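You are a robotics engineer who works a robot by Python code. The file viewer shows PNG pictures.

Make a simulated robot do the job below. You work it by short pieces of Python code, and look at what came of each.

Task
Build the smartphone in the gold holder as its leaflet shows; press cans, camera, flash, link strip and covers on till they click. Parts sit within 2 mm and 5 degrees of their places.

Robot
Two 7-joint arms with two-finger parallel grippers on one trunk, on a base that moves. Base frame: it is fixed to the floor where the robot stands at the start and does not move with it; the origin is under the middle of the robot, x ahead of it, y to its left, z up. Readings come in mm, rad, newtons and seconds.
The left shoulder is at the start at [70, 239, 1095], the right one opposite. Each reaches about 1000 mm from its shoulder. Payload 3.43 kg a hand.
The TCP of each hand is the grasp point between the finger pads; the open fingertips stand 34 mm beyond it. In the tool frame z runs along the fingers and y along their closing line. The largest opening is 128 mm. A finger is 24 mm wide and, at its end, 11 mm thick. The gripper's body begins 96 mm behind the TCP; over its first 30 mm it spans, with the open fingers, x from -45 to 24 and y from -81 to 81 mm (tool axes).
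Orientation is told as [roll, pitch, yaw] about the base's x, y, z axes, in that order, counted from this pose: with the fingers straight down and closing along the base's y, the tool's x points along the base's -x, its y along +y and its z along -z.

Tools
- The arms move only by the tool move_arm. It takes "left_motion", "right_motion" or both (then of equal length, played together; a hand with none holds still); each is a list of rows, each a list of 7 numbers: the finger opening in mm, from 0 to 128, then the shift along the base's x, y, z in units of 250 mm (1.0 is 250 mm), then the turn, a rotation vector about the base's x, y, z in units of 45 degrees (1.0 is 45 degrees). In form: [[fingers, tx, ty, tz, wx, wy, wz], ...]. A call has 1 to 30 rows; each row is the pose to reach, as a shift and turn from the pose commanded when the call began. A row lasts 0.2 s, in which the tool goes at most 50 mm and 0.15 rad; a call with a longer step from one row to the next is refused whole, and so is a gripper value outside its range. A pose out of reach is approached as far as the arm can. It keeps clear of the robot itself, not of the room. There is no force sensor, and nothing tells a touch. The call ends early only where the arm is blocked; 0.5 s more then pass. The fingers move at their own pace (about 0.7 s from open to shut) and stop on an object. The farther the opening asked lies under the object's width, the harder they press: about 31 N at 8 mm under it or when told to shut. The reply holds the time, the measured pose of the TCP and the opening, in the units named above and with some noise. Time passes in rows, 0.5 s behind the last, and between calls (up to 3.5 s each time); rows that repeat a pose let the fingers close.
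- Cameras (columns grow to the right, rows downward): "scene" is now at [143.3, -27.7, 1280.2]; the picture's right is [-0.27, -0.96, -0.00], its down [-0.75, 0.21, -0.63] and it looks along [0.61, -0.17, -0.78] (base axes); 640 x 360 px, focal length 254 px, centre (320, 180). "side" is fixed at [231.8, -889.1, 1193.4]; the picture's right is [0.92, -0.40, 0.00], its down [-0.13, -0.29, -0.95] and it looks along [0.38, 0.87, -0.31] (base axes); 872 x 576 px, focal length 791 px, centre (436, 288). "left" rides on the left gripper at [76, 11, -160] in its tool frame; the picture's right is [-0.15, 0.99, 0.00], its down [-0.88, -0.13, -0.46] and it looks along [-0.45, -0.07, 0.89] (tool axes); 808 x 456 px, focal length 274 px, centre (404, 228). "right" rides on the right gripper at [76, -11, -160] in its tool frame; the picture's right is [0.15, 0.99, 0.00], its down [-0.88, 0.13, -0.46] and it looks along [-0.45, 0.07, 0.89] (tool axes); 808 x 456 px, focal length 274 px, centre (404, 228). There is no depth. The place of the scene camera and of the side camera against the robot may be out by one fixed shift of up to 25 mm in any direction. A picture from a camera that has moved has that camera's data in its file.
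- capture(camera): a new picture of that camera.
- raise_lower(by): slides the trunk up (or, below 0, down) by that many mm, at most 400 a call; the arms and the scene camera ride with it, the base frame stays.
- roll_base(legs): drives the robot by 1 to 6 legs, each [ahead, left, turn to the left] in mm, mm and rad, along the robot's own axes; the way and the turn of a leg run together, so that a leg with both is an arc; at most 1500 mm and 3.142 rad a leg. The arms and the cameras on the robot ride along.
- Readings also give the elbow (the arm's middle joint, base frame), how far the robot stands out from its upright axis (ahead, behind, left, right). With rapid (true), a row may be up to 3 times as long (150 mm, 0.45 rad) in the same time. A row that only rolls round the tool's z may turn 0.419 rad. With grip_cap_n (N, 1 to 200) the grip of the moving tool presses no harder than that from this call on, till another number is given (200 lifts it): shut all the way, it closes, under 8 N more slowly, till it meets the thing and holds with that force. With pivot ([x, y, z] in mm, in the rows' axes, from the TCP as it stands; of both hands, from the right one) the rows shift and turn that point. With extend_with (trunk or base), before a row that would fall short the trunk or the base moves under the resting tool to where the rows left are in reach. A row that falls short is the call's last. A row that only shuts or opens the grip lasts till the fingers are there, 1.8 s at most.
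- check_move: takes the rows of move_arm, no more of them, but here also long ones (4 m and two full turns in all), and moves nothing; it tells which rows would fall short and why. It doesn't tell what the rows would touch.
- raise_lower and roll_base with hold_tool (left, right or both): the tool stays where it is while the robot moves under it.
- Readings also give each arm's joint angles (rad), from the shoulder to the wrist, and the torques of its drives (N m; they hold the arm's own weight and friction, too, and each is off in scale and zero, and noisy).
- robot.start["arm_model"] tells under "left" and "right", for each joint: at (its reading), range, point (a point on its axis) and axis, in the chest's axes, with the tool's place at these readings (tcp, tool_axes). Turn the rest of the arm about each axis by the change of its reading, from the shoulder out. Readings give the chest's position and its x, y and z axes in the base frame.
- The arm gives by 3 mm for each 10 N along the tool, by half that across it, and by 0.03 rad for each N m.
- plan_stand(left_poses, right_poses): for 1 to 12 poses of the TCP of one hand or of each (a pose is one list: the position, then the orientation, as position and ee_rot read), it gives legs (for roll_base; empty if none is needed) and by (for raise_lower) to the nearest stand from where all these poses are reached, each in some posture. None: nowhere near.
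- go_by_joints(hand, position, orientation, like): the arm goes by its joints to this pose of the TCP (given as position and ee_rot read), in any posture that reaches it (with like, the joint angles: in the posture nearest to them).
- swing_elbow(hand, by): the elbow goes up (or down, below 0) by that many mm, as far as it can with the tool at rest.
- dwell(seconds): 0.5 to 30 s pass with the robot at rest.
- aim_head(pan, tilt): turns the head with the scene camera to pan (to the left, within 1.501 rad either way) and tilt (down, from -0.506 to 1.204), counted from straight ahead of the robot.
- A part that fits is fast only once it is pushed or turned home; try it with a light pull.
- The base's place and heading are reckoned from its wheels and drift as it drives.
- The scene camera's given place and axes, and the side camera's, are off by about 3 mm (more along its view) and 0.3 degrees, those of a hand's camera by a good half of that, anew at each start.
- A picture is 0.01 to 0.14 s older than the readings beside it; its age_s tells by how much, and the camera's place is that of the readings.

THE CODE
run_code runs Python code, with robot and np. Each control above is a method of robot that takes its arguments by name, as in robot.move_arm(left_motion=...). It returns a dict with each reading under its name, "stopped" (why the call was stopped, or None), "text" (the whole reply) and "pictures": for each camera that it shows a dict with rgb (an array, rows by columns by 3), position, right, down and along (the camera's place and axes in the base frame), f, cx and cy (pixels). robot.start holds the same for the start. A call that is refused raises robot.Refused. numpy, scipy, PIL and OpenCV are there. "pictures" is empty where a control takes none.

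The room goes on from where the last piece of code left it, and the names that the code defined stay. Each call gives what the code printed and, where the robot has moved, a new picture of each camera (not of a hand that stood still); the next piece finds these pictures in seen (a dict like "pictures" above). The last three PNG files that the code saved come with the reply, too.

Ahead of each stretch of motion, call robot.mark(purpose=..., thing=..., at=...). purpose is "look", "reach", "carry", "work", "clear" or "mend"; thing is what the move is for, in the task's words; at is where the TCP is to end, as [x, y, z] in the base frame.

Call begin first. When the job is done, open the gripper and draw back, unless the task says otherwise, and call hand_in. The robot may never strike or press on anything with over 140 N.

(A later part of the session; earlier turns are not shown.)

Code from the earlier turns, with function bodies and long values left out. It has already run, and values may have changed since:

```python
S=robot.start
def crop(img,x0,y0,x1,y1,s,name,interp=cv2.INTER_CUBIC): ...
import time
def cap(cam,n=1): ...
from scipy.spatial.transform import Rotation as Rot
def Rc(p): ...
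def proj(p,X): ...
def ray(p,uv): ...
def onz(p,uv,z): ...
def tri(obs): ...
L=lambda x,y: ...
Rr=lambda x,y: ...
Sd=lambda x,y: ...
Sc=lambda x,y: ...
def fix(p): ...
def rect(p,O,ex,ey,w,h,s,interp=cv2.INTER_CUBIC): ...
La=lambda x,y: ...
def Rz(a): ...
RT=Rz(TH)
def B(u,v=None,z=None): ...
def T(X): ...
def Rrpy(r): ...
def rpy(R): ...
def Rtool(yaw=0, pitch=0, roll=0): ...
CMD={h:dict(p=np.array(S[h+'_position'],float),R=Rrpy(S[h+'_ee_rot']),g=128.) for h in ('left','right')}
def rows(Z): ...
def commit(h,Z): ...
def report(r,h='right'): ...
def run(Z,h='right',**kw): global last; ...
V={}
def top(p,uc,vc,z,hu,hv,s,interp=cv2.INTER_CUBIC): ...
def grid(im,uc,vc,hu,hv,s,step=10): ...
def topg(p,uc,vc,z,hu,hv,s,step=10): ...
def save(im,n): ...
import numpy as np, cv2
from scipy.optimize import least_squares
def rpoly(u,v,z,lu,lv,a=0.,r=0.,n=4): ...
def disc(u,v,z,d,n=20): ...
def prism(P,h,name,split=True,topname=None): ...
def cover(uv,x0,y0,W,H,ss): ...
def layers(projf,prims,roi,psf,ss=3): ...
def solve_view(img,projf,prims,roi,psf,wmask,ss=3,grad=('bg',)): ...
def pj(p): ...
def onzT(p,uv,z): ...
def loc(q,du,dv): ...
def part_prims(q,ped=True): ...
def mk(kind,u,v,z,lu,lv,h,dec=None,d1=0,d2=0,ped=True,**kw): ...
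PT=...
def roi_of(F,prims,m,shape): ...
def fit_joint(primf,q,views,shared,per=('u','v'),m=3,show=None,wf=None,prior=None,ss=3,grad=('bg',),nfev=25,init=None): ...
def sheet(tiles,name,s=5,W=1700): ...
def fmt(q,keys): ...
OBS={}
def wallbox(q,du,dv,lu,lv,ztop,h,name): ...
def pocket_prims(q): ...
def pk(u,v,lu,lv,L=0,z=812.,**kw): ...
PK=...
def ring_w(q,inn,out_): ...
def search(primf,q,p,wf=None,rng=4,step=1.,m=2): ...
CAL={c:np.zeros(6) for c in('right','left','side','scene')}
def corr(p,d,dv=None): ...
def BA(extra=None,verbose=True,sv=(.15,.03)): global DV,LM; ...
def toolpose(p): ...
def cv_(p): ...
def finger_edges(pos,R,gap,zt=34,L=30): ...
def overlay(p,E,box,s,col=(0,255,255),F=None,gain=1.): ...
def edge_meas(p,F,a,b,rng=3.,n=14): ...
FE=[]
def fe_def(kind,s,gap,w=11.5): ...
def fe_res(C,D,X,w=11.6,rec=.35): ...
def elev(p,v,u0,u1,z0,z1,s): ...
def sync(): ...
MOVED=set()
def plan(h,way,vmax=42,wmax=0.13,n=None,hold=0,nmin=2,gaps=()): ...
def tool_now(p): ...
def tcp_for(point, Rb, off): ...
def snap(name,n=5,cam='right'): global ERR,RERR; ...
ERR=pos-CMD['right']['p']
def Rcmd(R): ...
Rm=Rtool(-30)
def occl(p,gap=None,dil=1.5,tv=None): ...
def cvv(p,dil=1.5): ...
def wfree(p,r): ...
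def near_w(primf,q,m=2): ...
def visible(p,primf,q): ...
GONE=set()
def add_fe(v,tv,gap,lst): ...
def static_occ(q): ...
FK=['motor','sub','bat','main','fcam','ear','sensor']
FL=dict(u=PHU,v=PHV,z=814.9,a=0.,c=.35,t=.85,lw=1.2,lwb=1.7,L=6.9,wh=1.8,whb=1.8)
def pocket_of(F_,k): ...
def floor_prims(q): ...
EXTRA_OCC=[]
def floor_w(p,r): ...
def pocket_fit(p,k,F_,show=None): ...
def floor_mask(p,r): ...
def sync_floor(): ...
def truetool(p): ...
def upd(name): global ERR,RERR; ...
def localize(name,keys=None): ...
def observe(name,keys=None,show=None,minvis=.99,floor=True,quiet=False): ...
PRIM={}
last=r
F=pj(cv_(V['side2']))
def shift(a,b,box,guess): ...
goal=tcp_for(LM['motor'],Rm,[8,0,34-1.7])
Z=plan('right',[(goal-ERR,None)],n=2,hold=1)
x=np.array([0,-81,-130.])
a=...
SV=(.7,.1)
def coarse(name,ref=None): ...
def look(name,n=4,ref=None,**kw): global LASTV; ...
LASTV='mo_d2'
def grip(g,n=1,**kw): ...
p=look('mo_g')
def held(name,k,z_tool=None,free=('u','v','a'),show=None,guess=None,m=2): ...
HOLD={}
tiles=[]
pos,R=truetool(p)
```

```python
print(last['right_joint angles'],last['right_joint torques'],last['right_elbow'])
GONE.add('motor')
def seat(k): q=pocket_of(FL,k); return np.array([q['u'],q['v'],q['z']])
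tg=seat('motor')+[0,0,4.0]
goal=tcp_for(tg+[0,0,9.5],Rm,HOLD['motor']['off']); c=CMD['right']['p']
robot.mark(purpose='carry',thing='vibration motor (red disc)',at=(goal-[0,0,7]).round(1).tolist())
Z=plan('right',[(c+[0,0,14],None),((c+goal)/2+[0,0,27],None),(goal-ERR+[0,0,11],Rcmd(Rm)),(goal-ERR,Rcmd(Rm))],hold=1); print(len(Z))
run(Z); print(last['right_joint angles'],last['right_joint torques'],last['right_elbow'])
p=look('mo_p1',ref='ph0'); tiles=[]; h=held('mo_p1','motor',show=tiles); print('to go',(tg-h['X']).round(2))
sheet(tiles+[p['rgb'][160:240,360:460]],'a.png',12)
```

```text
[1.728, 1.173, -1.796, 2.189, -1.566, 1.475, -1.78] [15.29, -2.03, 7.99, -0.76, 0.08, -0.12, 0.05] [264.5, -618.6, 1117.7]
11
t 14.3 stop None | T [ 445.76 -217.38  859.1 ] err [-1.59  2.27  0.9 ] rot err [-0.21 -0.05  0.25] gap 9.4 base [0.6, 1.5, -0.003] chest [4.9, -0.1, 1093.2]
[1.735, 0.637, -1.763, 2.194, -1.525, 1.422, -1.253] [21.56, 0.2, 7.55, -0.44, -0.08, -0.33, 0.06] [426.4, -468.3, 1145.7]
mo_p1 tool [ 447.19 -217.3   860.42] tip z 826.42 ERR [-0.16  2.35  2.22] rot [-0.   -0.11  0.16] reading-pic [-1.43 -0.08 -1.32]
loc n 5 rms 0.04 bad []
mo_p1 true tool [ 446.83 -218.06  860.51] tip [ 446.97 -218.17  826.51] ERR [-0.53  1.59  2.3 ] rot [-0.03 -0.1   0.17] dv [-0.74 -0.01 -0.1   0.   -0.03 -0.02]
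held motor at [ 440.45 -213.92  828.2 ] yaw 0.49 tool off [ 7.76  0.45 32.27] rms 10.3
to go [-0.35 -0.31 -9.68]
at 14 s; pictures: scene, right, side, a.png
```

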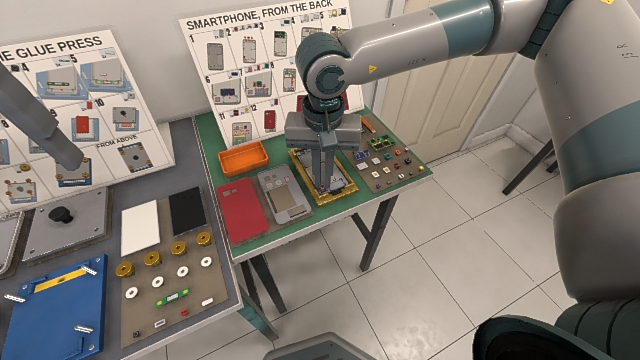

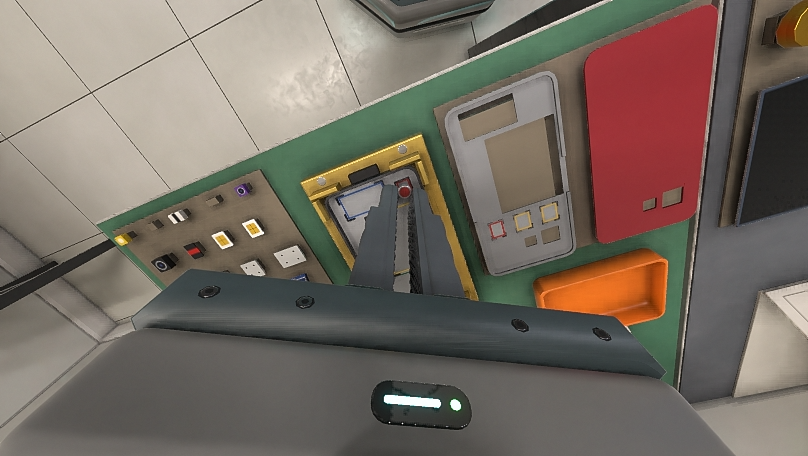

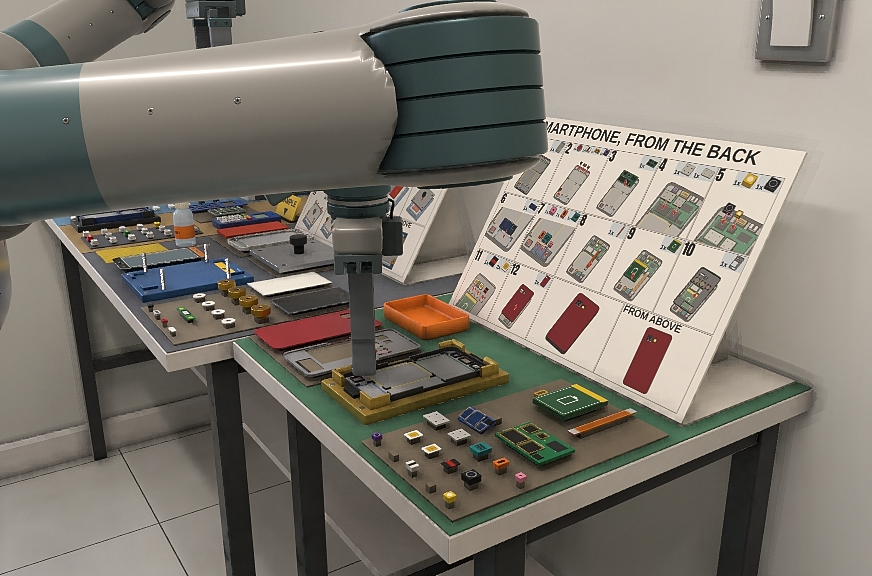

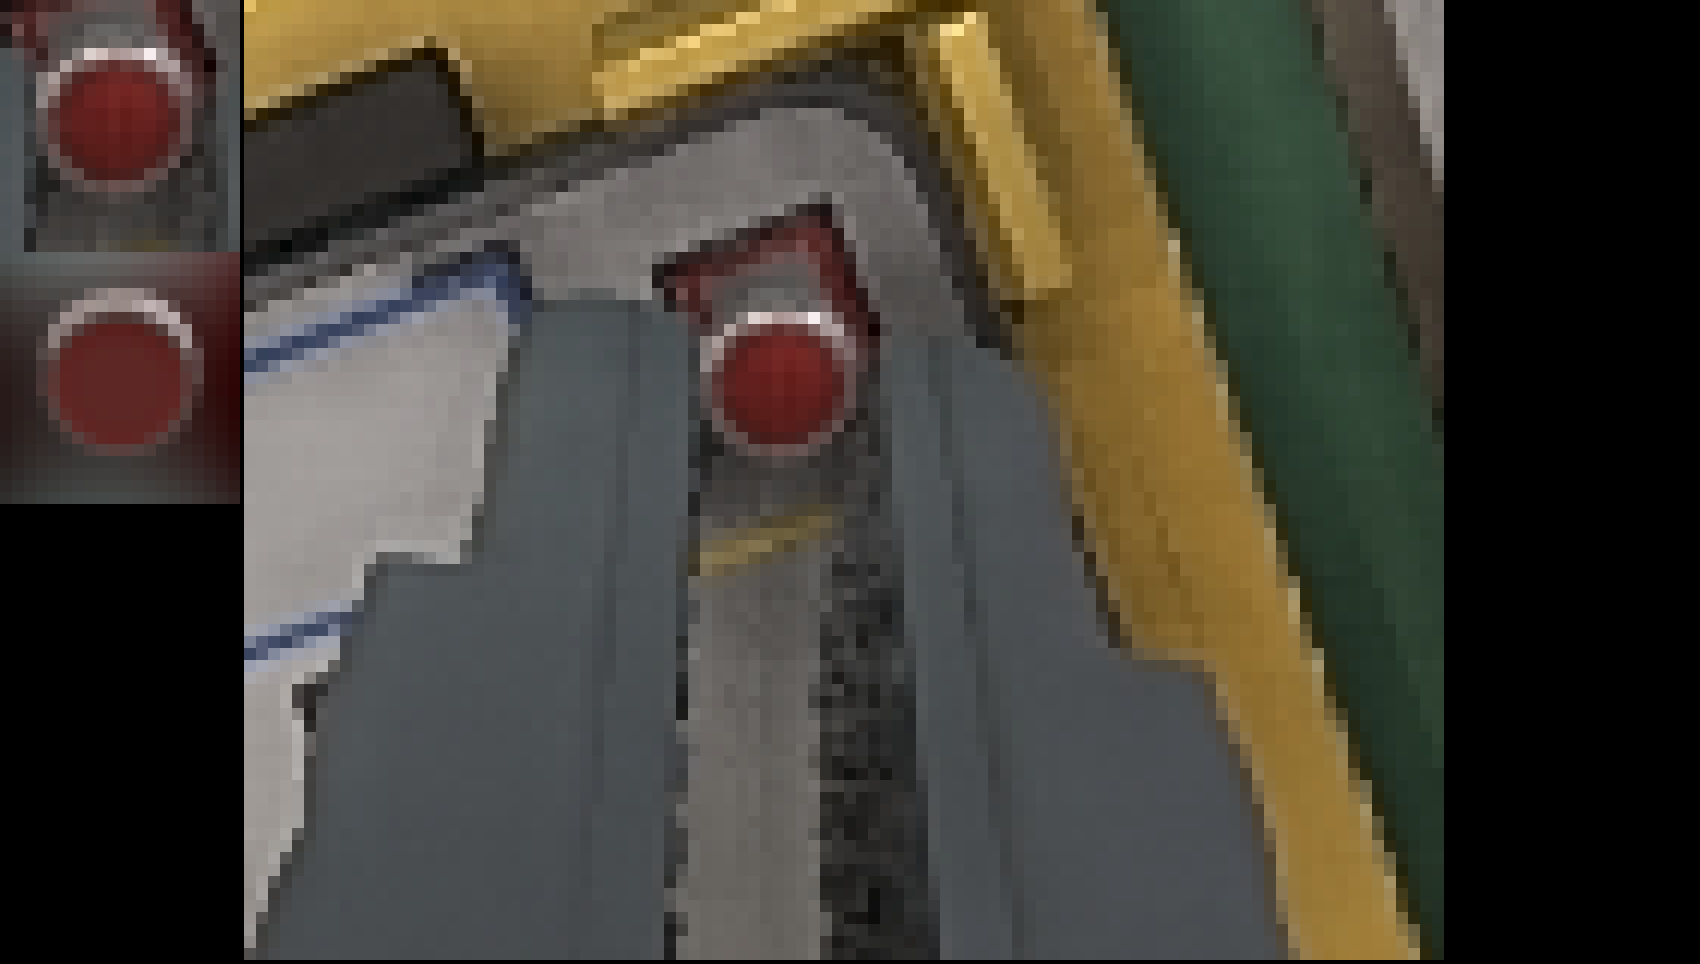

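```python
def screw_prims(q): return prism(disc(q['u'],q['v'],q['z'],q['lu']),q['h'],'body',split=False)
def clamp_prims(q): return prism(rpoly(q['u'],q['v'],q['z'],q['lu'],q['lv'],q['a']),q['h'],'body',split=True)
def hole_prims(q): return [('wall',rpoly(q['u'],q['v'],q['z'],q['lu'],q['lv'],q['a']))]+[('in',clipq(q))]
def clipq(q):
    c=q['_cam']; k=(c[2]-q['z'])/(c[2]-q['z']+q['h']); P=rpoly(q['u'],q['v'],q['z'],q['lu'],q['lv'],q['a']); Q=P.copy(); Q[:,:2]=c[:2]+(P[:,:2]-c[:2])*k
    ok,I=cv2.intersectConvexConvex(P[:,:2].astype(np.float32),Q[:,:2].astype(np.float32)); I=I.reshape(-1,2); return np.c_[I,np.full(len(I),q['z'])]
for k in('m_sim2','m_sim1','m_sd'):
    PT[k]=dict(PK[k],kind='mark',wh=1.0,t=.7,c=.35,L=3.,lu=15.,lv=11. if k=='m_sd' else 12.,lw=1.3,a=-.3); PRIM[k]=pocket_prims; del PK[k]
PT['scrL']=dict(kind='round',u=413.2,v=-205.7,z=813.2,lu=7.,h=.8,a=0);PT['scrR']=dict(kind='round',u=412.9,v=-273.3,z=813.2,lu=7.,h=.8,a=0);PRIM['scrL']=PRIM['scrR']=screw_prims
tiles=[]
for k,vs2,sh2 in [('m_sim2',['ph0','mo_p1'],['lw','t','c','L','wh']),('m_sim1',['ph0','mo_p1'],['lw','t','c','L','wh']),('m_sd',['ph0','mo_p1','mo_h'],['lw','t','c','L','wh']),('scrL',['ph0','mo_p1','mo_h','mo_d2','mo_d3','mo_g'],['lu','h']),('scrR',['ph0','mo_p1','mo_h','mo_d2','mo_d3','mo_g'],['lu','h'])]:
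    q=PT[k];f=PRIM[k];P_=[cvv(V[v]) for v in vs2]
    o,e=fit_joint(f,q,P_,sh2,nfev=10,m=3,wf=near_w(f,q,2),show=tiles,prior={'h':20}); print(k,fmt(o[0],sh2),[fmt(a,'uv') for a in o],e); q.update({s:o[0][s] for s in sh2})
    OBS.setdefault(k,{}).update({v:pj(p)([a['u'],a['v'],a['z']]) for v,p,a in zip(vs2,P_,o)})
sheet(tiles,'a.png',5)
def BA2(views=None,verbose=False):
    BA(fe_res,verbose=verbose,sv=SV); sync(); sync_floor()
    for v in DV: V[v]['dv']=DV[v]
def fe_res(C,D,X,w=11.6,rec=.35):
    r=[]
    for v,tv,kind,s,gap,px,nr in FE:
        cam=V[v]['cam']
        pos,R=toolpose(V[tv] if cam=='right' or not D else corr(V[tv],D[tv])); F=pj(corr(V[v],C[cam])); a,b=fe_def(kind,s,gap+2*rec,w); A_,B_=F(T(pos+R@np.array(a))),F(T(pos+R@np.array(b)))
        d=(B_-A_)/np.linalg.norm(B_-A_); r.append(((px-A_)@np.array([-d[1],d[0]]))/(.3 if kind=='tip' else .4))
    return np.array(r)
t0=time.time(); BA2(verbose=True); print(time.time()-t0,(fe_res(CAL,DV,None)*.35).round(2)); upd('mo_p1')
def part_occ(k,X,a=0,grow=1.):
    q=PT[k]; return prism(rpoly(X[0],X[1],X[2]+.2,q['lu']+grow,q['lv']+grow,a),q['h']+.2,'o')
def floor_fit(name,occ=(),show=None,per=('u','v')):
    global EXTRA_OCC
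    keep=EXTRA_OCC; EXTRA_OCC=keep+list(occ)
    o,e=fit_joint(floor_prims,FL,[cvv(V[name])],[],per=per,wf=floor_w,show=show,nfev=6); EXTRA_OCC=keep
    d=np.array([o[0]['u']-FL['u'],o[0]['v']-FL['v'],0]); print('floor offset',d.round(2),'da %.2f'%(o[0]['a']-FL['a']),'rms %.1f'%e); return d
tiles=[];h=held('mo_p1','motor'); d=floor_fit('mo_p1',part_occ('motor',h['X']),tiles); tg=seat('motor')+[0,0,4.0]; print('to go',(tg+d-h['X']).round(2))
```

```text
m_sim2 lw=1.49 t=0.76 c=0.43 L=4.46 wh=1.00 ['u=506.06 v=-111.00', 'u=505.91 v=-110.83'] 8.392397127466449
m_sim1 lw=1.51 t=0.76 c=0.42 L=4.34 wh=1.03 ['u=506.00 v=-132.84', 'u=505.99 v=-132.69'] 7.9404004640665535
m_sd lw=1.17 t=0.94 c=0.30 L=4.42 wh=1.34 ['u=505.85 v=-154.72', 'u=505.95 v=-154.62', 'u=505.83 v=-154.68'] 9.166235541166174
scrL lu=6.27 h=2.76 ['u=413.32 v=-205.32', 'u=412.64 v=-205.35', 'u=413.61 v=-205.60', 'u=413.56 v=-205.64', 'u=413.55 v=-205.58', 'u=413.62 v=-205.57'] 16.749975478517847
scrR lu=6.31 h=3.63 ['u=413.10 v=-272.94', 'u=412.62 v=-273.45', 'u=413.25 v=-273.21', 'u=413.29 v=-273.29', 'u=413.24 v=-273.19', 'u=413.28 v=-273.24'] 14.516954314717202
right [ 0.72 -0.25  0.14  0.02  0.11  0.2 ] +- [0.34 0.3  0.29 0.08 0.09 0.07]
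left [ 0.22 -0.45  0.77 -0.08 -0.14  0.02] +- [1.13 1.24 1.03 0.15 0.14 0.11]
side [ 0.47 -2.78 -1.5   0.04 -0.12  0.16] +- [1.02 1.18 1.61 0.09 0.08 0.09]
l0 n 23 rms px 0.11 [ 0.04 -0.08  0.13 -0.02 -0.03  0.  ] []
mo_d n 6 rms px 0.02 [ 0.22 -0.05  0.35  0.02 -0.01  0.02] []
mo_d2 n 15 rms px 0.04 [ 0.08  0.03  0.01  0.05  0.03 -0.03] []
mo_d3 n 15 rms px 0.02 [ 0.14  0.17 -1.01 -0.06  0.05  0.05] []
mo_g n 15 rms px 0.04 [ 1.27  0.22 -0.18  0.02 -0.02 -0.05] []
mo_h n 17 rms px 0.05 [-0.18  0.26 -0.78 -0.    0.01 -0.01] []
mo_p1 n 10 rms px 0.19 [-0.42  0.03  0.56  0.03 -0.18  0.03] [('scrL', [-0.0, 0.7])]
ph0 n 18 rms px 0.08 [-0.09 -0.57  0.07 -0.04  0.05 -0.03] []
r0 n 16 rms px 0.07 [-0.45 -0.33  0.44 -0.01  0.02  0.02] []
side0 n 19 rms px 0.12 [0. 0. 0. 0. 0. 0.] []
flash [ 395.7  -458.46  815.32] [0.37 0.38 0.55]
motor [ 396.07 -429.43  814.74] [0.36 0.36 0.57]
sensor [ 396.03 -399.19  814.76] [0.34 0.33 0.52]
fcam [ 396.23 -334.84  814.71] [0.35 0.34 0.49]
cam [ 428.26 -444.13  816.25] [0.4  0.39 0.55]
sd [ 428.47 -412.15  811.21] [0.4  0.38 0.55]
sim1 [ 428.45 -380.88  811.28] [0.36 0.33 0.51]
sim2 [ 428.53 -348.95  811.33] [0.36 0.33 0.49]
mic [ 464.02 -467.7   814.88] [0.41 0.4  0.54]
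usb [ 464.1  -440.08  814.91] [0.4  0.37 0.52]
spk [ 464.21 -409.18  814.89] [0.39 0.36 0.51]
can1 [ 464.31 -374.29  812.37] [0.39 0.34 0.49]
can2 [ 464.4  -334.39  812.39] [0.4  0.34 0.49]
p_motor [ 439.35 -214.56  814.64] [0.44 0.44 0.52]
p_sub [ 439.21 -248.45  814.63] [0.41 0.4  0.51]
p_bat [ 484.16 -229.62  814.65] [0.46 0.42 0.52]
p_main [ 538.78 -239.88  814.63] [0.53 0.43 0.52]
p_fcam [ 568.16 -220.    814.64] [0.58 0.47 0.53]
p_ear [ 568.02 -239.95  814.65] [0.57 0.45 0.52]
p_sensor [ 568.02 -259.8   814.66] [0.56 0.43 0.52]
m_sim2 [ 505.3  -111.7   812.25] [0.59 0.61 0.68]
m_sim1 [ 505.41 -133.41  811.97] [0.57 0.57 0.65]
m_sd [ 505.22 -155.2   811.9 ] [0.55 0.53 0.61]
scrL [ 413.11 -205.75  813.2 ] [0.43 0.44 0.54]
scrR [ 412.88 -273.38  813.19] [0.38 0.38 0.51]
13.392679691314697 [-0.02  0.32  0.1  -0.15 -0.23 -0.28  0.28  0.07 -0.16 -0.17 -0.21 -0.23
  0.12 -0.05 -0.2   0.22 -0.48  0.13 -0.07  0.04  0.69]
mo_p1 true tool [ 447.02 -218.27  859.9 ] tip [ 447.12 -218.44  825.9 ] ERR [-0.33  1.38  1.69] rot [-0.12 -0.03  0.05] dv [-0.42  0.03  0.56  0.03 -0.18  0.03]
held motor at [ 440.58 -214.18  827.59] yaw 0.37 tool off [ 7.79  0.43 32.27] rms 10.4
floor offset [ 0.11 -0.04  0.  ] da 0.00 rms 3.4
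to go [-0.88 -0.29 -8.94]
at 14 s; pictures: a.png
```

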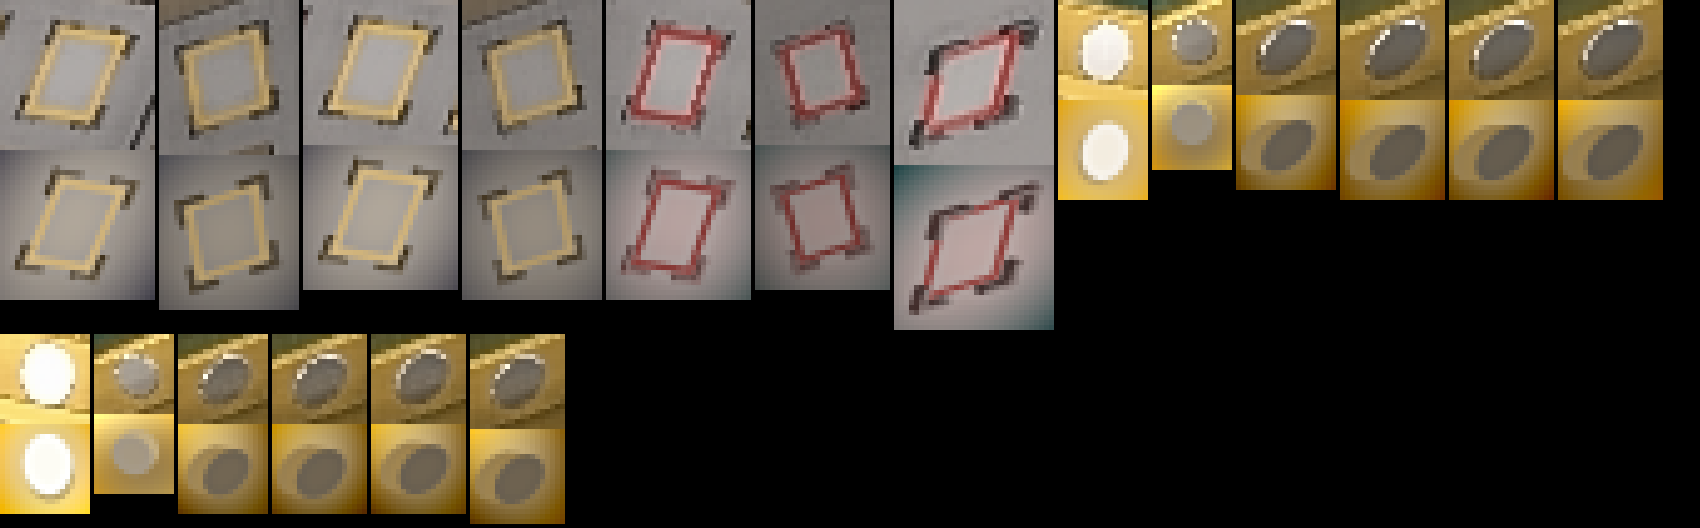

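```python
for k in('scrL','scrR'): del OBS[k],PT[k],LM[k]
HN={'sensor':4.4,'fcam':4.4,'cam':6.,'sd':.85,'sim1':.85,'sim2':.85,'mic':4.5,'usb':4.5,'spk':4.5,'can1':1.95,'can2':1.95,'flash':4.9,'motor':4.1}
def view_prior(p,d):
    r=d/([SV[0]]*3+[SV[1]]*3)
    if p['cam']=='right' and 'rd' in p:
        pos,R=toolpose(corr(p,d)); r=np.r_[r,(pos-p['rd']['right_position'])/.7,np.degrees(Rot.from_matrix(R@Rrpy(p['rd']['right_ee_rot']).T).as_rotvec())/.15]
    return r
SKIPV=set()
def BA2(verbose=False,it=5):
    global LM,DV
    lms=[k for k in OBS if len(OBS[k])>=2]; vs=sorted({v for k in lms for v in OBS[k]}-SKIPV); cams=['right','left','side']; hv=[v for v in vs if V[v]['cam'] in('right','left')]
    X0=np.array([LM[k] if k in LM else [PT[k]['u'],PT[k]['v'],PT[k]['z']] for k in lms]); ic={c:np.arange(6)+6*i for i,c in enumerate(cams)}; iv={v:np.arange(6)+18+6*i for i,v in enumerate(hv)}; o=18+6*len(hv); il={k:np.arange(3)+o+3*i for i,k in enumerate(lms)}
    x=np.r_[np.concatenate([CAL[c] for c in cams]),np.concatenate([V[v].get('dv',np.zeros(6)) for v in hv]),X0.ravel()]
    blocks=[]
    for v in vs:
        ks=[k for k in lms if v in OBS[k]]; uv=np.array([OBS[k][v] for k in ks]); c=V[v]['cam']; idx=np.array([il[k] for k in ks])
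        f=lambda x,v=v,c=c,idx=idx,uv=uv:((pj(corr(V[v],x[ic[c]],x[iv[v]] if v in iv else None))(x[idx])-uv)/{'right':.1,'left':.2,'side':.2}[c]).ravel()
        blocks.append((v,f,np.r_[ic[c],iv.get(v,[]),idx.ravel()].astype(int),True,ks))
        if v in iv: blocks.append((None,lambda x,v=v:view_prior(V[v],x[iv[v]]),iv[v],False,None))
    for c in cams: blocks.append((None,lambda x,c=c:x[ic[c]]/([1.7]*3+[.2]*3 if c!='side' else [8]*3+[.4]*3),ic[c],False,None))
    def level(ks,off,s):
        ks=[k for k in ks if k in il]
        if len(ks)>1: idx=np.array([il[k][2] for k in ks]); of=np.array([off.get(k,0) for k in ks]); blocks.append((None,lambda x:((x[idx]-of)-(x[idx]-of).mean())/s,idx,False,None))
    level(['p_'+k for k in FK],{},.05); level(list(HN),HN,.15)
    for g in LEVELS: level(g,{},.05)
    tvs=sorted({e[1] for e in FE})
    blocks.append(('fe',lambda x:fe_res({c:x[ic[c]] for c in cams},{v:x[iv[v]] for v in tvs},None),np.r_[ic['right'],ic['side'],np.concatenate([iv[v] for v in tvs])],True,None))
    for _ in range(it):
        H=np.zeros((len(x),len(x)));g=np.zeros(len(x))
        for nm,f,idx,rob,ks in blocks:
            r=f(x);J=np.zeros((len(r),len(idx)))
            for j,i in enumerate(idx): xx=x.copy();xx[i]+=1e-3;J[:,j]=(f(xx)-r)/1e-3
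            w=1/(1+(r/2)**2) if rob else np.ones(len(r)); H[np.ix_(idx,idx)]+=J.T@(J*w[:,None]); g[idx]+=J.T@(r*w)
        dx=-np.linalg.solve(H,g); x=x+dx
        if np.abs(dx).max()<.01: break
    sd=np.sqrt(np.diag(np.linalg.inv(H)))
    CAL.update({c:x[ic[c]] for c in cams}); DV={v:x[iv[v]] for v in hv}; LM={k:x[il[k]] for k in lms}
    for v in DV: V[v]['dv']=DV[v]
    sync(); sync_floor(); print('right',CAL['right'].round(2),sd[:6].round(2),'floor',fmt(FL,'uvz'))
    for nm,f,idx,rob,ks in blocks:
        if nm and ks:
            e=f(x).reshape(-1,2)*{'right':.1,'left':.2,'side':.2}[V[nm]['cam']]; bad=[(k,a.round(1).tolist()) for k,a in zip(ks,e) if np.abs(a).max()>.35]
            if verbose or bad: print(nm,len(ks),'%.2f'%np.sqrt((e**2).mean()),DV.get(nm,np.zeros(6)).round(2),bad)
    if verbose:
        for k in lms: print(k,LM[k].round(2),sd[il[k]].round(2))
LEVELS=[['m_sim1','m_sim2','m_sd'],['sim1','sim2'],['can1','can2'],['mic','usb','spk']]
def localize(name,keys=None):
    p=V[name]; ks=[k for k in OBS if name in OBS[k] and k in LM and (keys is None or k in keys)]
    X=np.array([LM[k] for k in ks]); uv=np.array([OBS[k][name] for k in ks])
    def res(d): return np.r_[((pj(corr(p,CAL['right'],d))(X)-uv)/.1).ravel(),view_prior(p,d)]
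    s=least_squares(res,p.get('dv',np.zeros(6)),loss='soft_l1',f_scale=2); p['dv']=s.x; e=s.fun[:2*len(ks)].reshape(-1,2)*.1
    i=np.abs(e).max(1).argmax()
    if np.abs(e[i]).max()>.45: print('drop',ks[i],e[i].round(2)); del OBS[ks[i]][name]; return localize(name,keys)
    print('loc n',len(ks),'rms %.2f'%np.sqrt((e**2).mean()),end=' '); upd(name)
t0=time.time(); BA2(True); print(time.time()-t0); upd('mo_p1')
h=held('mo_p1','motor'); d=floor_fit('mo_p1',part_occ('motor',h['X']),tiles); tg=seat('motor')+[0,0,4.0]; print('to go',(tg+d-h['X']).round(2))
print((B(LM['motor'])-truetool(V['mo_g'])[0])@truetool(V['mo_g'])[1])
```

```text
right [ 0.61 -0.23  0.01  0.02  0.15  0.2 ] [0.23 0.23 0.27 0.06 0.06 0.06] floor u=499.96 v=-239.69 z=814.06
l0 23 0.12 [ 0.04 -0.02  0.   -0.01 -0.02  0.  ] [('motor', [0.4, -0.1])]
mo_d 6 0.01 [ 0.3  -0.2   0.78  0.04 -0.04  0.  ] []
mo_d2 13 0.02 [ 0.03 -0.27  0.63  0.04  0.05 -0.03] []
mo_d3 13 0.02 [ 0.16 -0.14 -0.54 -0.08  0.04  0.05] []
mo_g 13 0.02 [ 1.3  -0.05  0.3   0.02 -0.04 -0.06] []
mo_h 15 0.04 [-0.14 -0.01 -0.35 -0.02 -0.01 -0.02] []
mo_p1 8 0.03 [-0.67 -0.5   0.3   0.02 -0.09 -0.03] []
ph0 16 0.04 [ 0.17 -0.44  0.25 -0.    0.03 -0.03] []
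r0 16 0.07 [-0.39 -0.29  0.26  0.   -0.02 -0.02] []
side0 19 0.12 [0. 0. 0. 0. 0. 0.] [('m_sim2', [0.5, 0.1])]
flash [ 395.68 -458.53  814.95] [0.26 0.26 0.39]
motor [ 396.11 -429.46  814.21] [0.25 0.23 0.4 ]
sensor [ 395.96 -399.21  814.44] [0.23 0.21 0.39]
fcam [ 396.13 -334.89  814.41] [0.24 0.22 0.38]
cam [ 428.21 -444.27  816.  ] [0.29 0.26 0.4 ]
sd [ 428.46 -412.2   810.87] [0.28 0.26 0.4 ]
sim1 [ 428.39 -380.89  810.91] [0.25 0.21 0.38]
sim2 [ 428.48 -348.95  810.92] [0.25 0.21 0.38]
mic [ 464.04 -467.81  814.53] [0.29 0.26 0.39]
usb [ 464.12 -440.17  814.53] [0.28 0.25 0.39]
spk [ 464.22 -409.22  814.52] [0.28 0.23 0.39]
can1 [ 464.3  -374.28  811.94] [0.27 0.22 0.38]
can2 [ 464.41 -334.35  811.94] [0.28 0.22 0.38]
p_motor [ 439.37 -214.33  814.05] [0.32 0.3  0.4 ]
p_sub [ 439.23 -248.28  814.06] [0.3  0.27 0.4 ]
p_bat [ 484.26 -229.38  814.06] [0.34 0.29 0.4 ]
p_main [ 538.98 -239.63  814.05] [0.38 0.3  0.4 ]
p_fcam [ 568.43 -219.7   814.05] [0.42 0.33 0.4 ]
p_ear [ 568.29 -239.68  814.06] [0.41 0.32 0.4 ]
p_sensor [ 568.27 -259.57  814.07] [0.41 0.3  0.4 ]
m_sim2 [ 505.57 -110.78  811.12] [0.44 0.43 0.46]
m_sim1 [ 505.54 -132.73  811.11] [0.43 0.4  0.46]
m_sd [ 505.4  -154.65  811.12] [0.41 0.37 0.45]
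0.8084995746612549
mo_p1 true tool [ 446.53 -218.05  859.91] tip [ 446.65 -218.19  825.91] ERR [-0.83  1.6   1.7 ] rot [-0.08 -0.06  0.16] dv [-0.67 -0.5   0.3   0.02 -0.09 -0.03]
held motor at [ 440.12 -213.94  827.6 ] yaw 0.47 tool off [ 7.77  0.44 32.27] rms 10.3
floor offset [-0.27 -0.25  0.  ] da 0.00 rms 3.3
to go [-0.63 -0.51 -9.54]
[ 8.18627619 -0.31964948 32.64642717]
at 14 s; pictures: none, as the robot has not moved
```

```python
def sync_floor():
    c=(LM['p_ear']+LM['p_main'])/2; FL['z']=np.mean([LM['p_'+k][2] for k in FK])
    cs,sn=np.cos(np.radians(FL['a'])),np.sin(np.radians(FL['a'])); FL['u']=c[0]-53.65*cs; FL['v']=c[1]-53.65*sn
    for k in FK:
        d=LM['p_'+k][:2]-[FL['u'],FL['v']]; FL[k+'_u']=cs*d[0]+sn*d[1]; FL[k+'_v']=-sn*d[0]+cs*d[1]; PK['p_'+k]=pocket_of(FL,k)
sync_floor(); print(fmt(FL,['u','v','z']+[k+s for k in FK for s in('_u','_v')]))
floor_fit('ph0',per=('u','v','a')); floor_fit('mo_h',per=('u','v','a'))
HOLD['motor']['off'][2]=32.6; PT['motor'].update(lu=9.9,h=4.1)
tiles=[];h=held('mo_p1','motor'); d=floor_fit('mo_p1',part_occ('motor',h['X']),tiles); tg=seat('motor')+[0,0,4.1]; go=tg+d-h['X']; print('to go',go.round(2))
def nudge(d,n=2,hold=1,**kw):
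    Z=plan('right',[(CMD['right']['p']+B(np.array(d,float)),kw.pop('R',None))],n=n,hold=hold,gaps=kw.pop('gaps',())); return run(Z,**kw)
nudge(go+[0,0,3.3],n=3)
p=look('mo_p2'); h=held('mo_p2','motor',show=tiles); d=floor_fit('mo_p2',part_occ('motor',h['X']),tiles); go=tg+d-h['X']; print('to go',go.round(2))
sheet(tiles+[p['rgb'][160:240,360:460]],'a.png',6)
```

```text
u=499.98 v=-239.40 z=814.06 motor_u=-60.73 motor_v=24.77 sub_u=-60.70 sub_v=-9.18 bat_u=-15.77 bat_v=9.94 main_u=39.00 main_v=-0.05 fcam_u=68.35 fcam_v=20.03 ear_u=68.30 ear_v=0.05 sensor_u=68.39 sensor_v=-19.84
floor offset [ 0.01 -0.    0.  ] da 0.02 rms 8.6
floor offset [0.   0.02 0.  ] da 0.02 rms 7.7
held motor at [ 440.42 -214.06  827.27] yaw 0.47 tool off [ 7.45  0.49 32.6 ] rms 10.6
floor offset [ 0.04 -0.02  0.  ] da 0.00 rms 3.2
to go [-1.01 -0.29 -9.11]
t 15.2 stop None | T [ 445.91 -219.43  854.1 ] err [-0.44  0.5   1.71] rot err [-0.21 -0.05  0.25] gap 9.4 base [0.6, 1.5, -0.003] chest [4.9, -0.1, 1093.2]
mo_p2 tool [ 445.55 -218.77  853.59] tip z 819.59 ERR [-0.8   1.16  1.2 ] rot [ 0.01 -0.09  0.12] reading-pic [ 0.36 -0.66  0.51]
loc n 7 rms 0.03 mo_p2 true tool [ 445.29 -219.74  853.89] tip [ 445.41 -219.89  819.89] ERR [-1.06  0.19  1.5 ] rot [-0.1  -0.06  0.14] dv [-0.7   0.2  -0.21 -0.01 -0.09 -0.06]
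held motor at [ 439.23 -215.95  821.25] yaw 0.46 tool off [ 7.31  0.36 32.6 ] rms 13.8
floor offset [0.04 0.05 0.  ] da 0.00 rms 3.0
to go [ 0.19  1.67 -3.1 ]
at 15 s; pictures: scene, right, side
```

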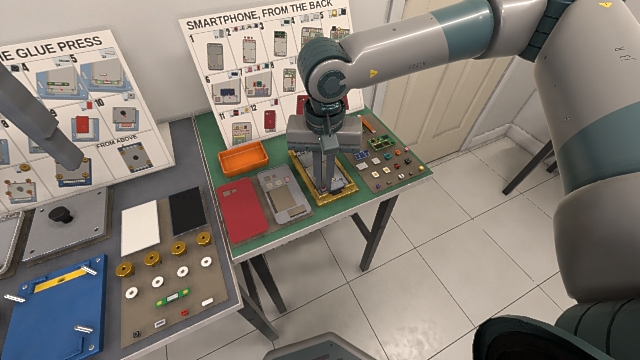

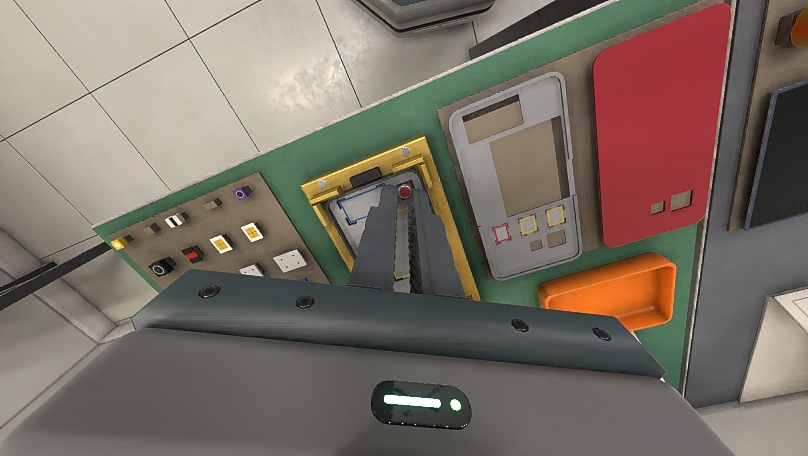

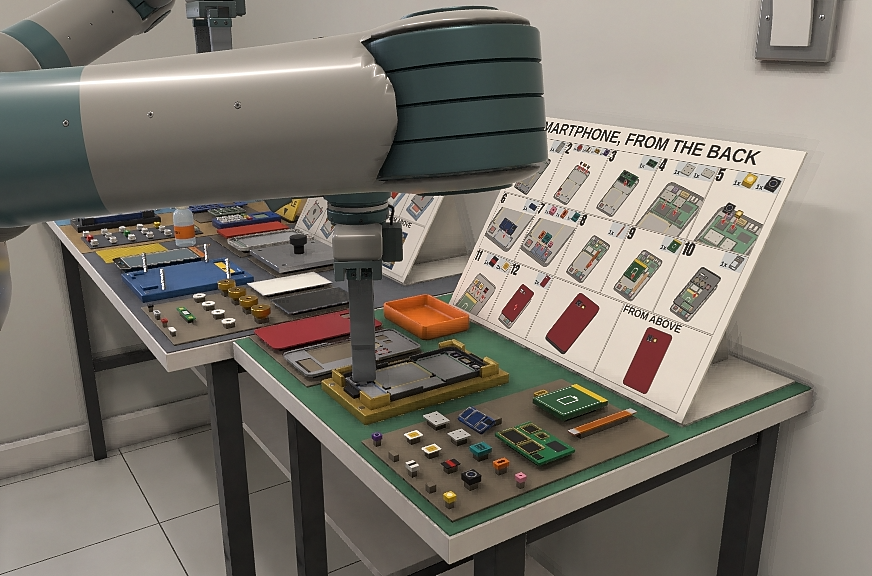

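```python
def jp(): print(last['right_joint angles'],last['right_joint torques'],last['right_elbow'])
jp(); s0=cap('side',3)['rgb']
nudge([go[0],go[1],-.3],n=2); jp()
def chk(name,k,tgt,occ=True,show=None):
    global go,h
    p=look(name); h=held(name,k,show=show); d=floor_fit(name,part_occ(k,h['X'],h['a']),show) if occ else 0; go=tgt+d-h['X']; print('to go',go.round(2)); return p
tiles=[]; p=chk('mo_p3','motor',tg,show=tiles); s1=cap('side',3)['rgb']
for box in [(335,228,382,272),(395,30,535,170),(100,80,280,180)]: print(shift(s0,s1,box,(0,0)))
sheet(tiles+[p['rgb'][160:240,360:460]],'a.png',6)
```

```text
[1.724, 0.642, -1.768, 2.199, -1.539, 1.417, -1.251] [21.12, -0.49, 7.86, -0.73, 0.03, -0.17, 0.04] [428.6, -467.6, 1140.0]
t 15.9 stop None | T [ 445.55 -219.17  854.1 ] err [-0.99 -0.9   2.01] rot err [-0.22 -0.18  0.19] gap 9.4 base [0.6, 1.5, -0.003] chest [5.0, -0.3, 1093.3]
[1.724, 0.641, -1.768, 2.201, -1.543, 1.419, -1.246] [20.96, -1.74, 7.58, 0.41, 0.5, -0.63, -0.01] [428.6, -467.6, 1140.0]
mo_p3 tool [ 445.29 -218.4   853.94] tip z 819.94 ERR [-1.25 -0.14  1.85] rot [-0.05 -0.27  0.06] reading-pic [ 0.26 -0.77  0.16]
loc n 7 rms 0.03 mo_p3 true tool [ 444.91 -219.49  853.95] tip [ 445.11 -219.66  819.95] ERR [-1.63 -1.23  1.85] rot [-0.13 -0.21  0.07] dv [-0.93  0.11  0.02  0.02 -0.07 -0.05]
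held motor at [ 438.91 -215.7   821.29] yaw 0.39 tool off [ 7.35  0.35 32.6 ] rms 13.9
floor offset [ 0.02 -0.04  0.  ] da 0.00 rms 3.0
to go [ 0.49  1.33 -3.13]
(array([-0.85,  0.09]), 0.998)
(array([0.4 , 0.04]), 0.998)
(array([0.2 , 0.05]), 1.0)
at 16 s; pictures: scene, side, a.png
```

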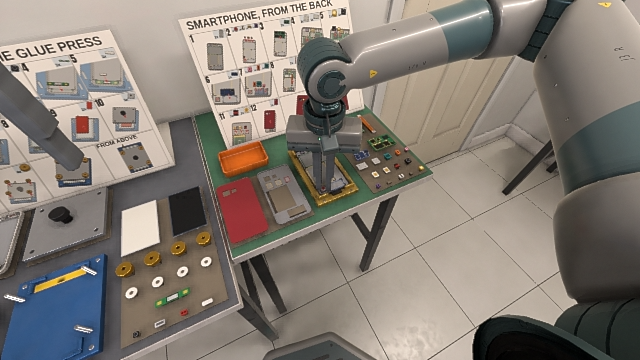

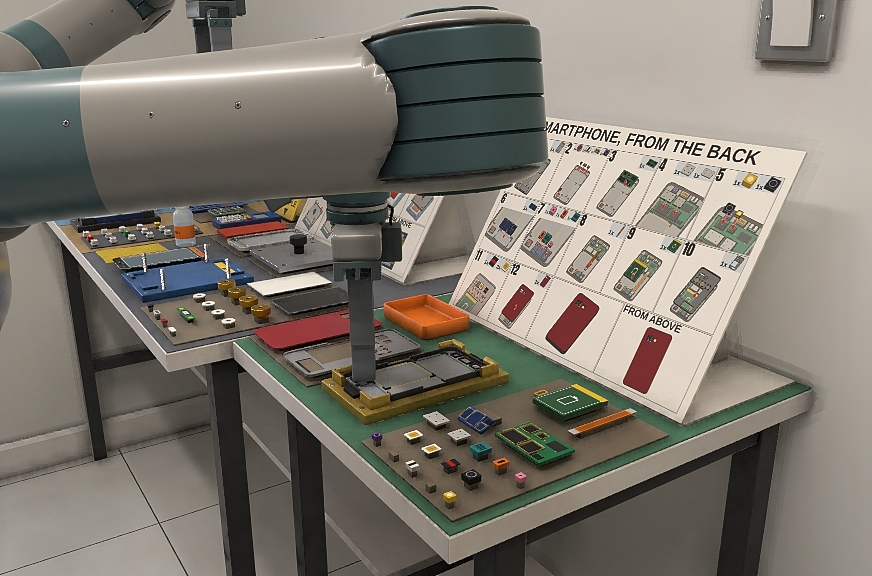

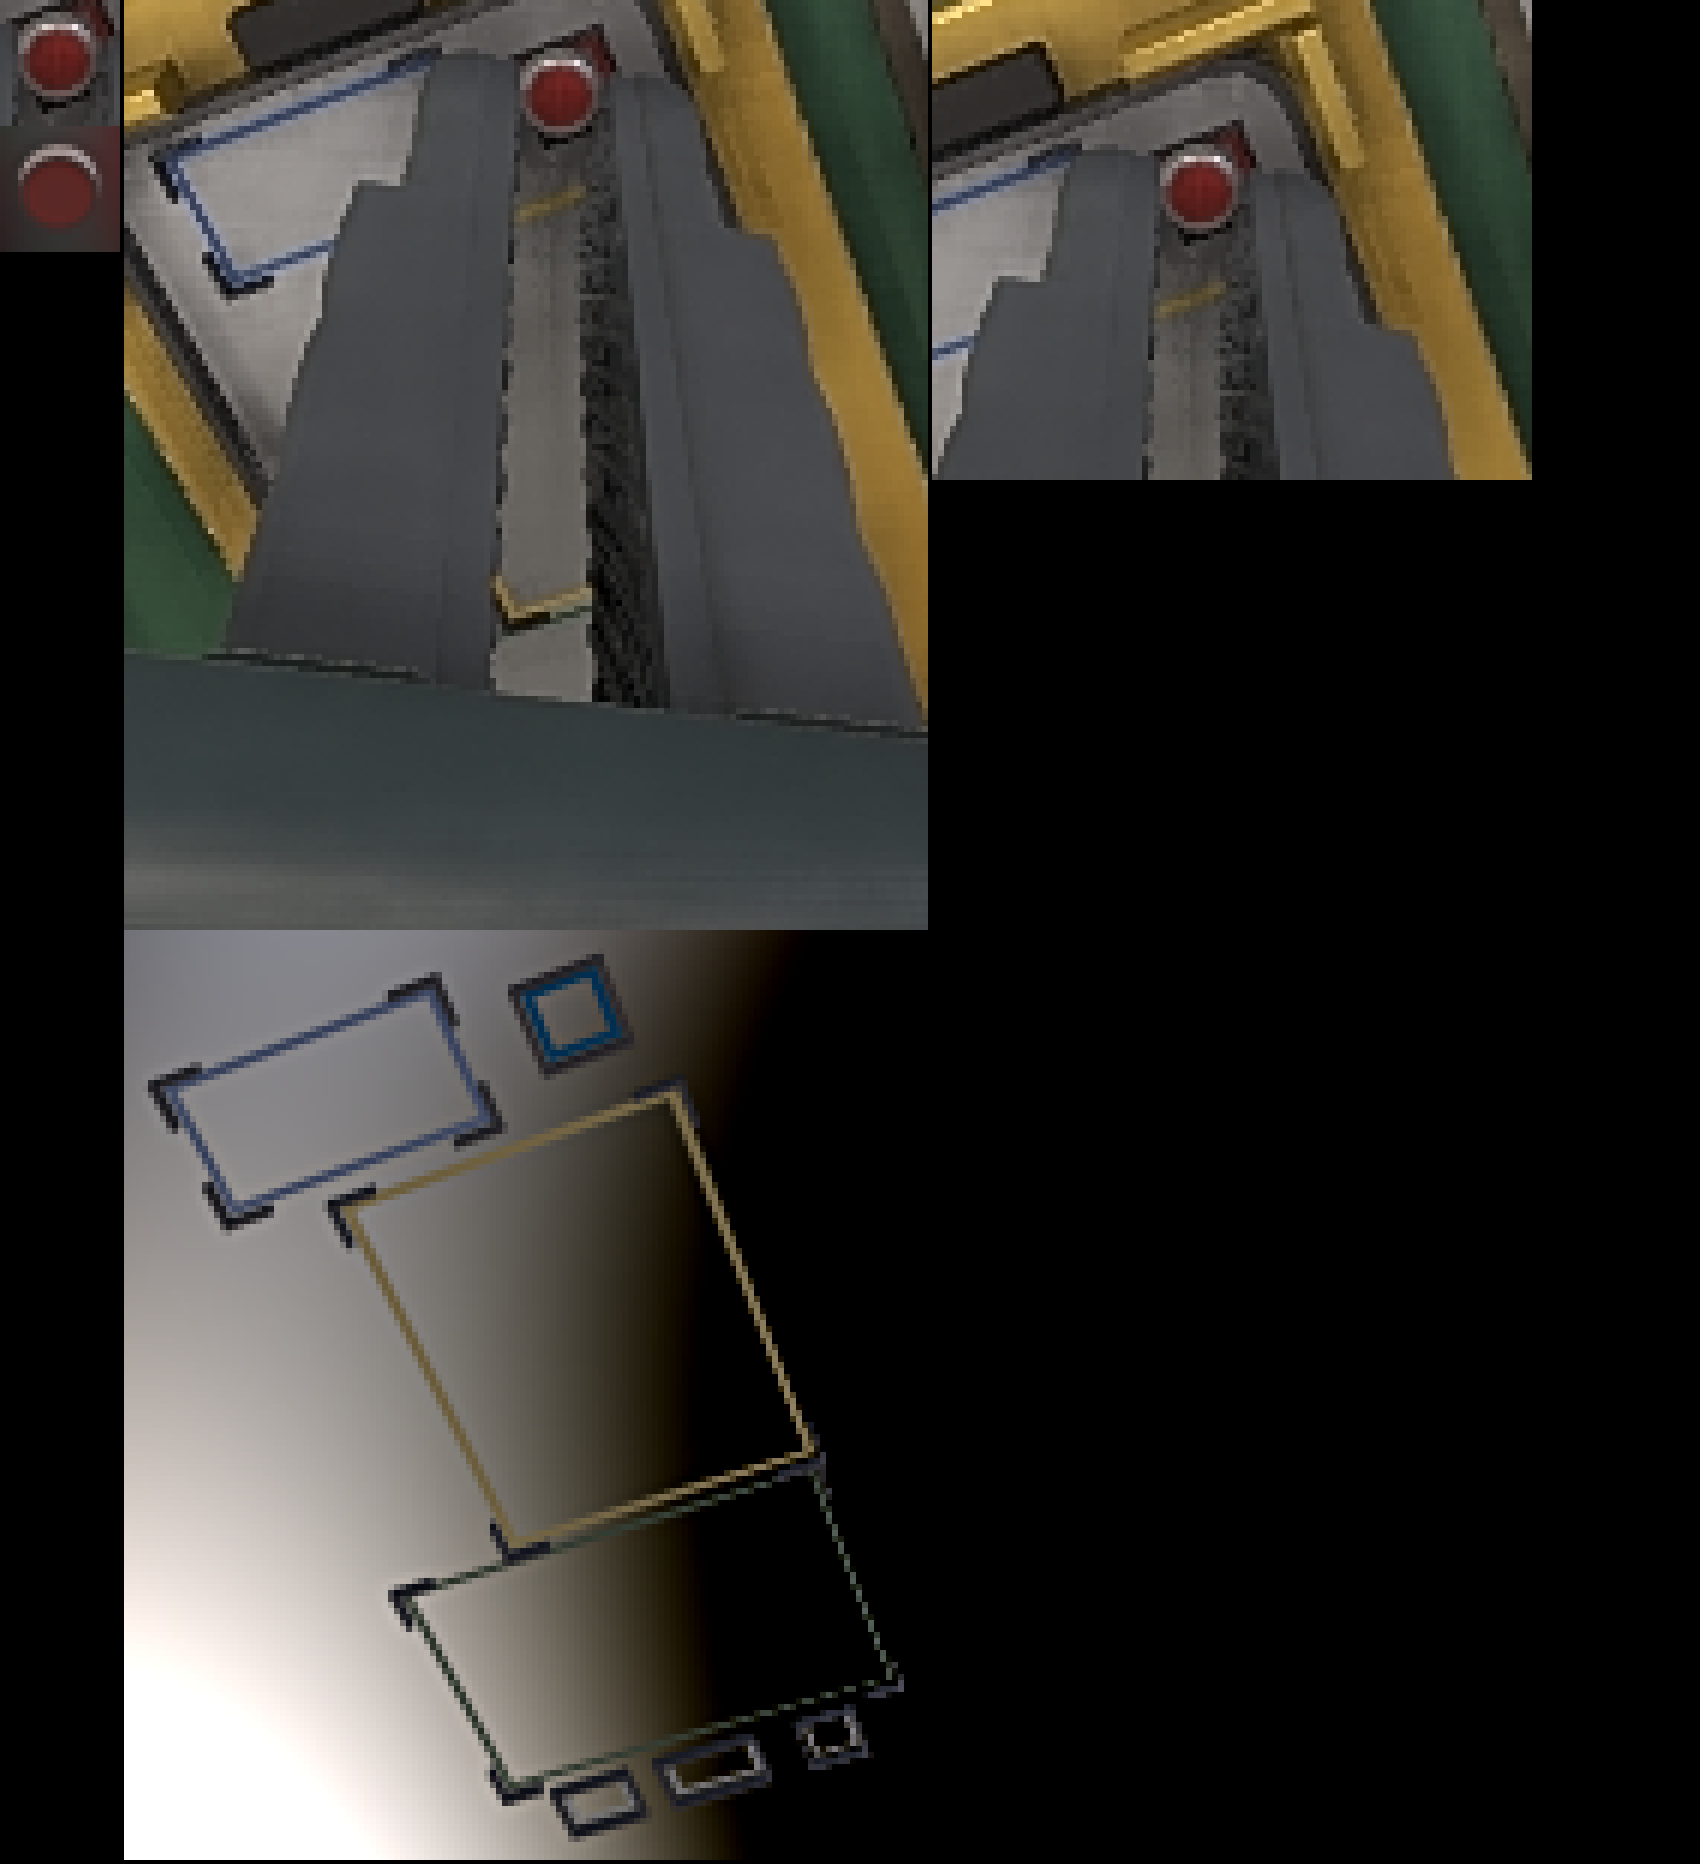

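```python
AM=S['arm_model']['right']
def fk(q,r):
    P=np.array(AM['point'],float);Ax=np.array(AM['axis'],float);tcp=np.array(AM['tcp'],float);Tl=np.array(AM['tool_axes'],float).T
    for i in range(7):
        R=Rot.from_rotvec(Ax[i]/np.linalg.norm(Ax[i])*(q[i]-AM['at'][i])).as_matrix(); o=P[i].copy()
        P[i+1:]=(P[i+1:]-o)@R.T+o;Ax[i+1:]=Ax[i+1:]@R.T;tcp=R@(tcp-o)+o;Tl=R@Tl
    C=np.array(r['chest axes'],float).T; c=np.array(r['chest position'])
    return P@C.T+c,Ax@C.T,C@tcp+c,C@Tl
def jac(r,off=(0,0,34)):
    P,Ax,tcp,Tl=fk(r['right_joint angles'],r); x=tcp+Tl@np.array(off,float)
    return T(np.cross(Ax,x-P)).T,T(Ax).T
def force(r1,r0,off=(0,0,34)):
    J,Jw=jac(r1,off); dt=np.array(r1['right_joint torques'])-np.array(r0['right_joint torques']); w=1/np.array([.35,.35,.35,.35,.07,.07,.07])
    f=np.linalg.lstsq(J.T/1000*w[:,None],dt*w,rcond=None)[0]; return f,dt-J.T/1000@f
J,Jw=jac(last); print(J.round(0)); print(fk(last['right_joint angles'],last)[2],last['right_position'])
for a,b in[('mo_p2','mo_p1'),('mo_p3','mo_p1'),('mo_p3','mo_p2')]:
    f,e=force(V[a]['rd'],V[b]['rd']); print(a,b,'force by hand',f.round(1),e.round(2))
p=V['mo_p3']; pos,R=truetool(p)
im=topg(cvv(V['ph0']),440,-222,822,28,35,22,5)
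for nm,col in[('mo_p1',(255,255,0)),('mo_p3',(0,255,255))]:
  pos,R=truetool(V[nm])
  for a,b in finger_edges(pos,R,9.9):
    cv2.line(im,(int((-222+35-a[1])*22),int((468-a[0])*22)),(int((-222+35-b[1])*22),int((468-b[0])*22)),col,1)
save(im,'a.png')
V['side5']=fix(cap('side',5)); V['side5']['cam']='side'; pos,R=truetool(p)
save(np.hstack([overlay(V['side5'],finger_edges(pos,R,9.9),(325,355,390,405),14,gain=1.6),overlay(p,finger_edges(pos,R,9.9),(390,160,445,210),14,gain=1.6,F=pj(cvv(p)))]),'b.png')
```

```text
[[ 269.   36.  194. -365. -262.  -53.    0.]
 [ -46. -368.  236.   97.   52. -265.   -0.]
 [ 403.   16.  319.  -18.   -3.    2.    0.]]
[ 473.85479475 -138.13512282  855.5083668 ] [476.6, -139.3, 854.1]
mo_p2 mo_p1 force by hand [-0.5 -0.3  0. ] [-0.35 -0.78  0.45 -0.43  0.01  0.06 -0.02]
mo_p3 mo_p1 force by hand [-1.9  1.8 -0.1] [ 0.03 -1.22  0.01 -0.03 -0.02  0.06 -0.07]
mo_p3 mo_p2 force by hand [-1.5  2.1 -0.1] [ 0.38 -0.44 -0.44  0.4  -0.02  0.01 -0.05]
at 16 s; pictures: a.png, b.png
```

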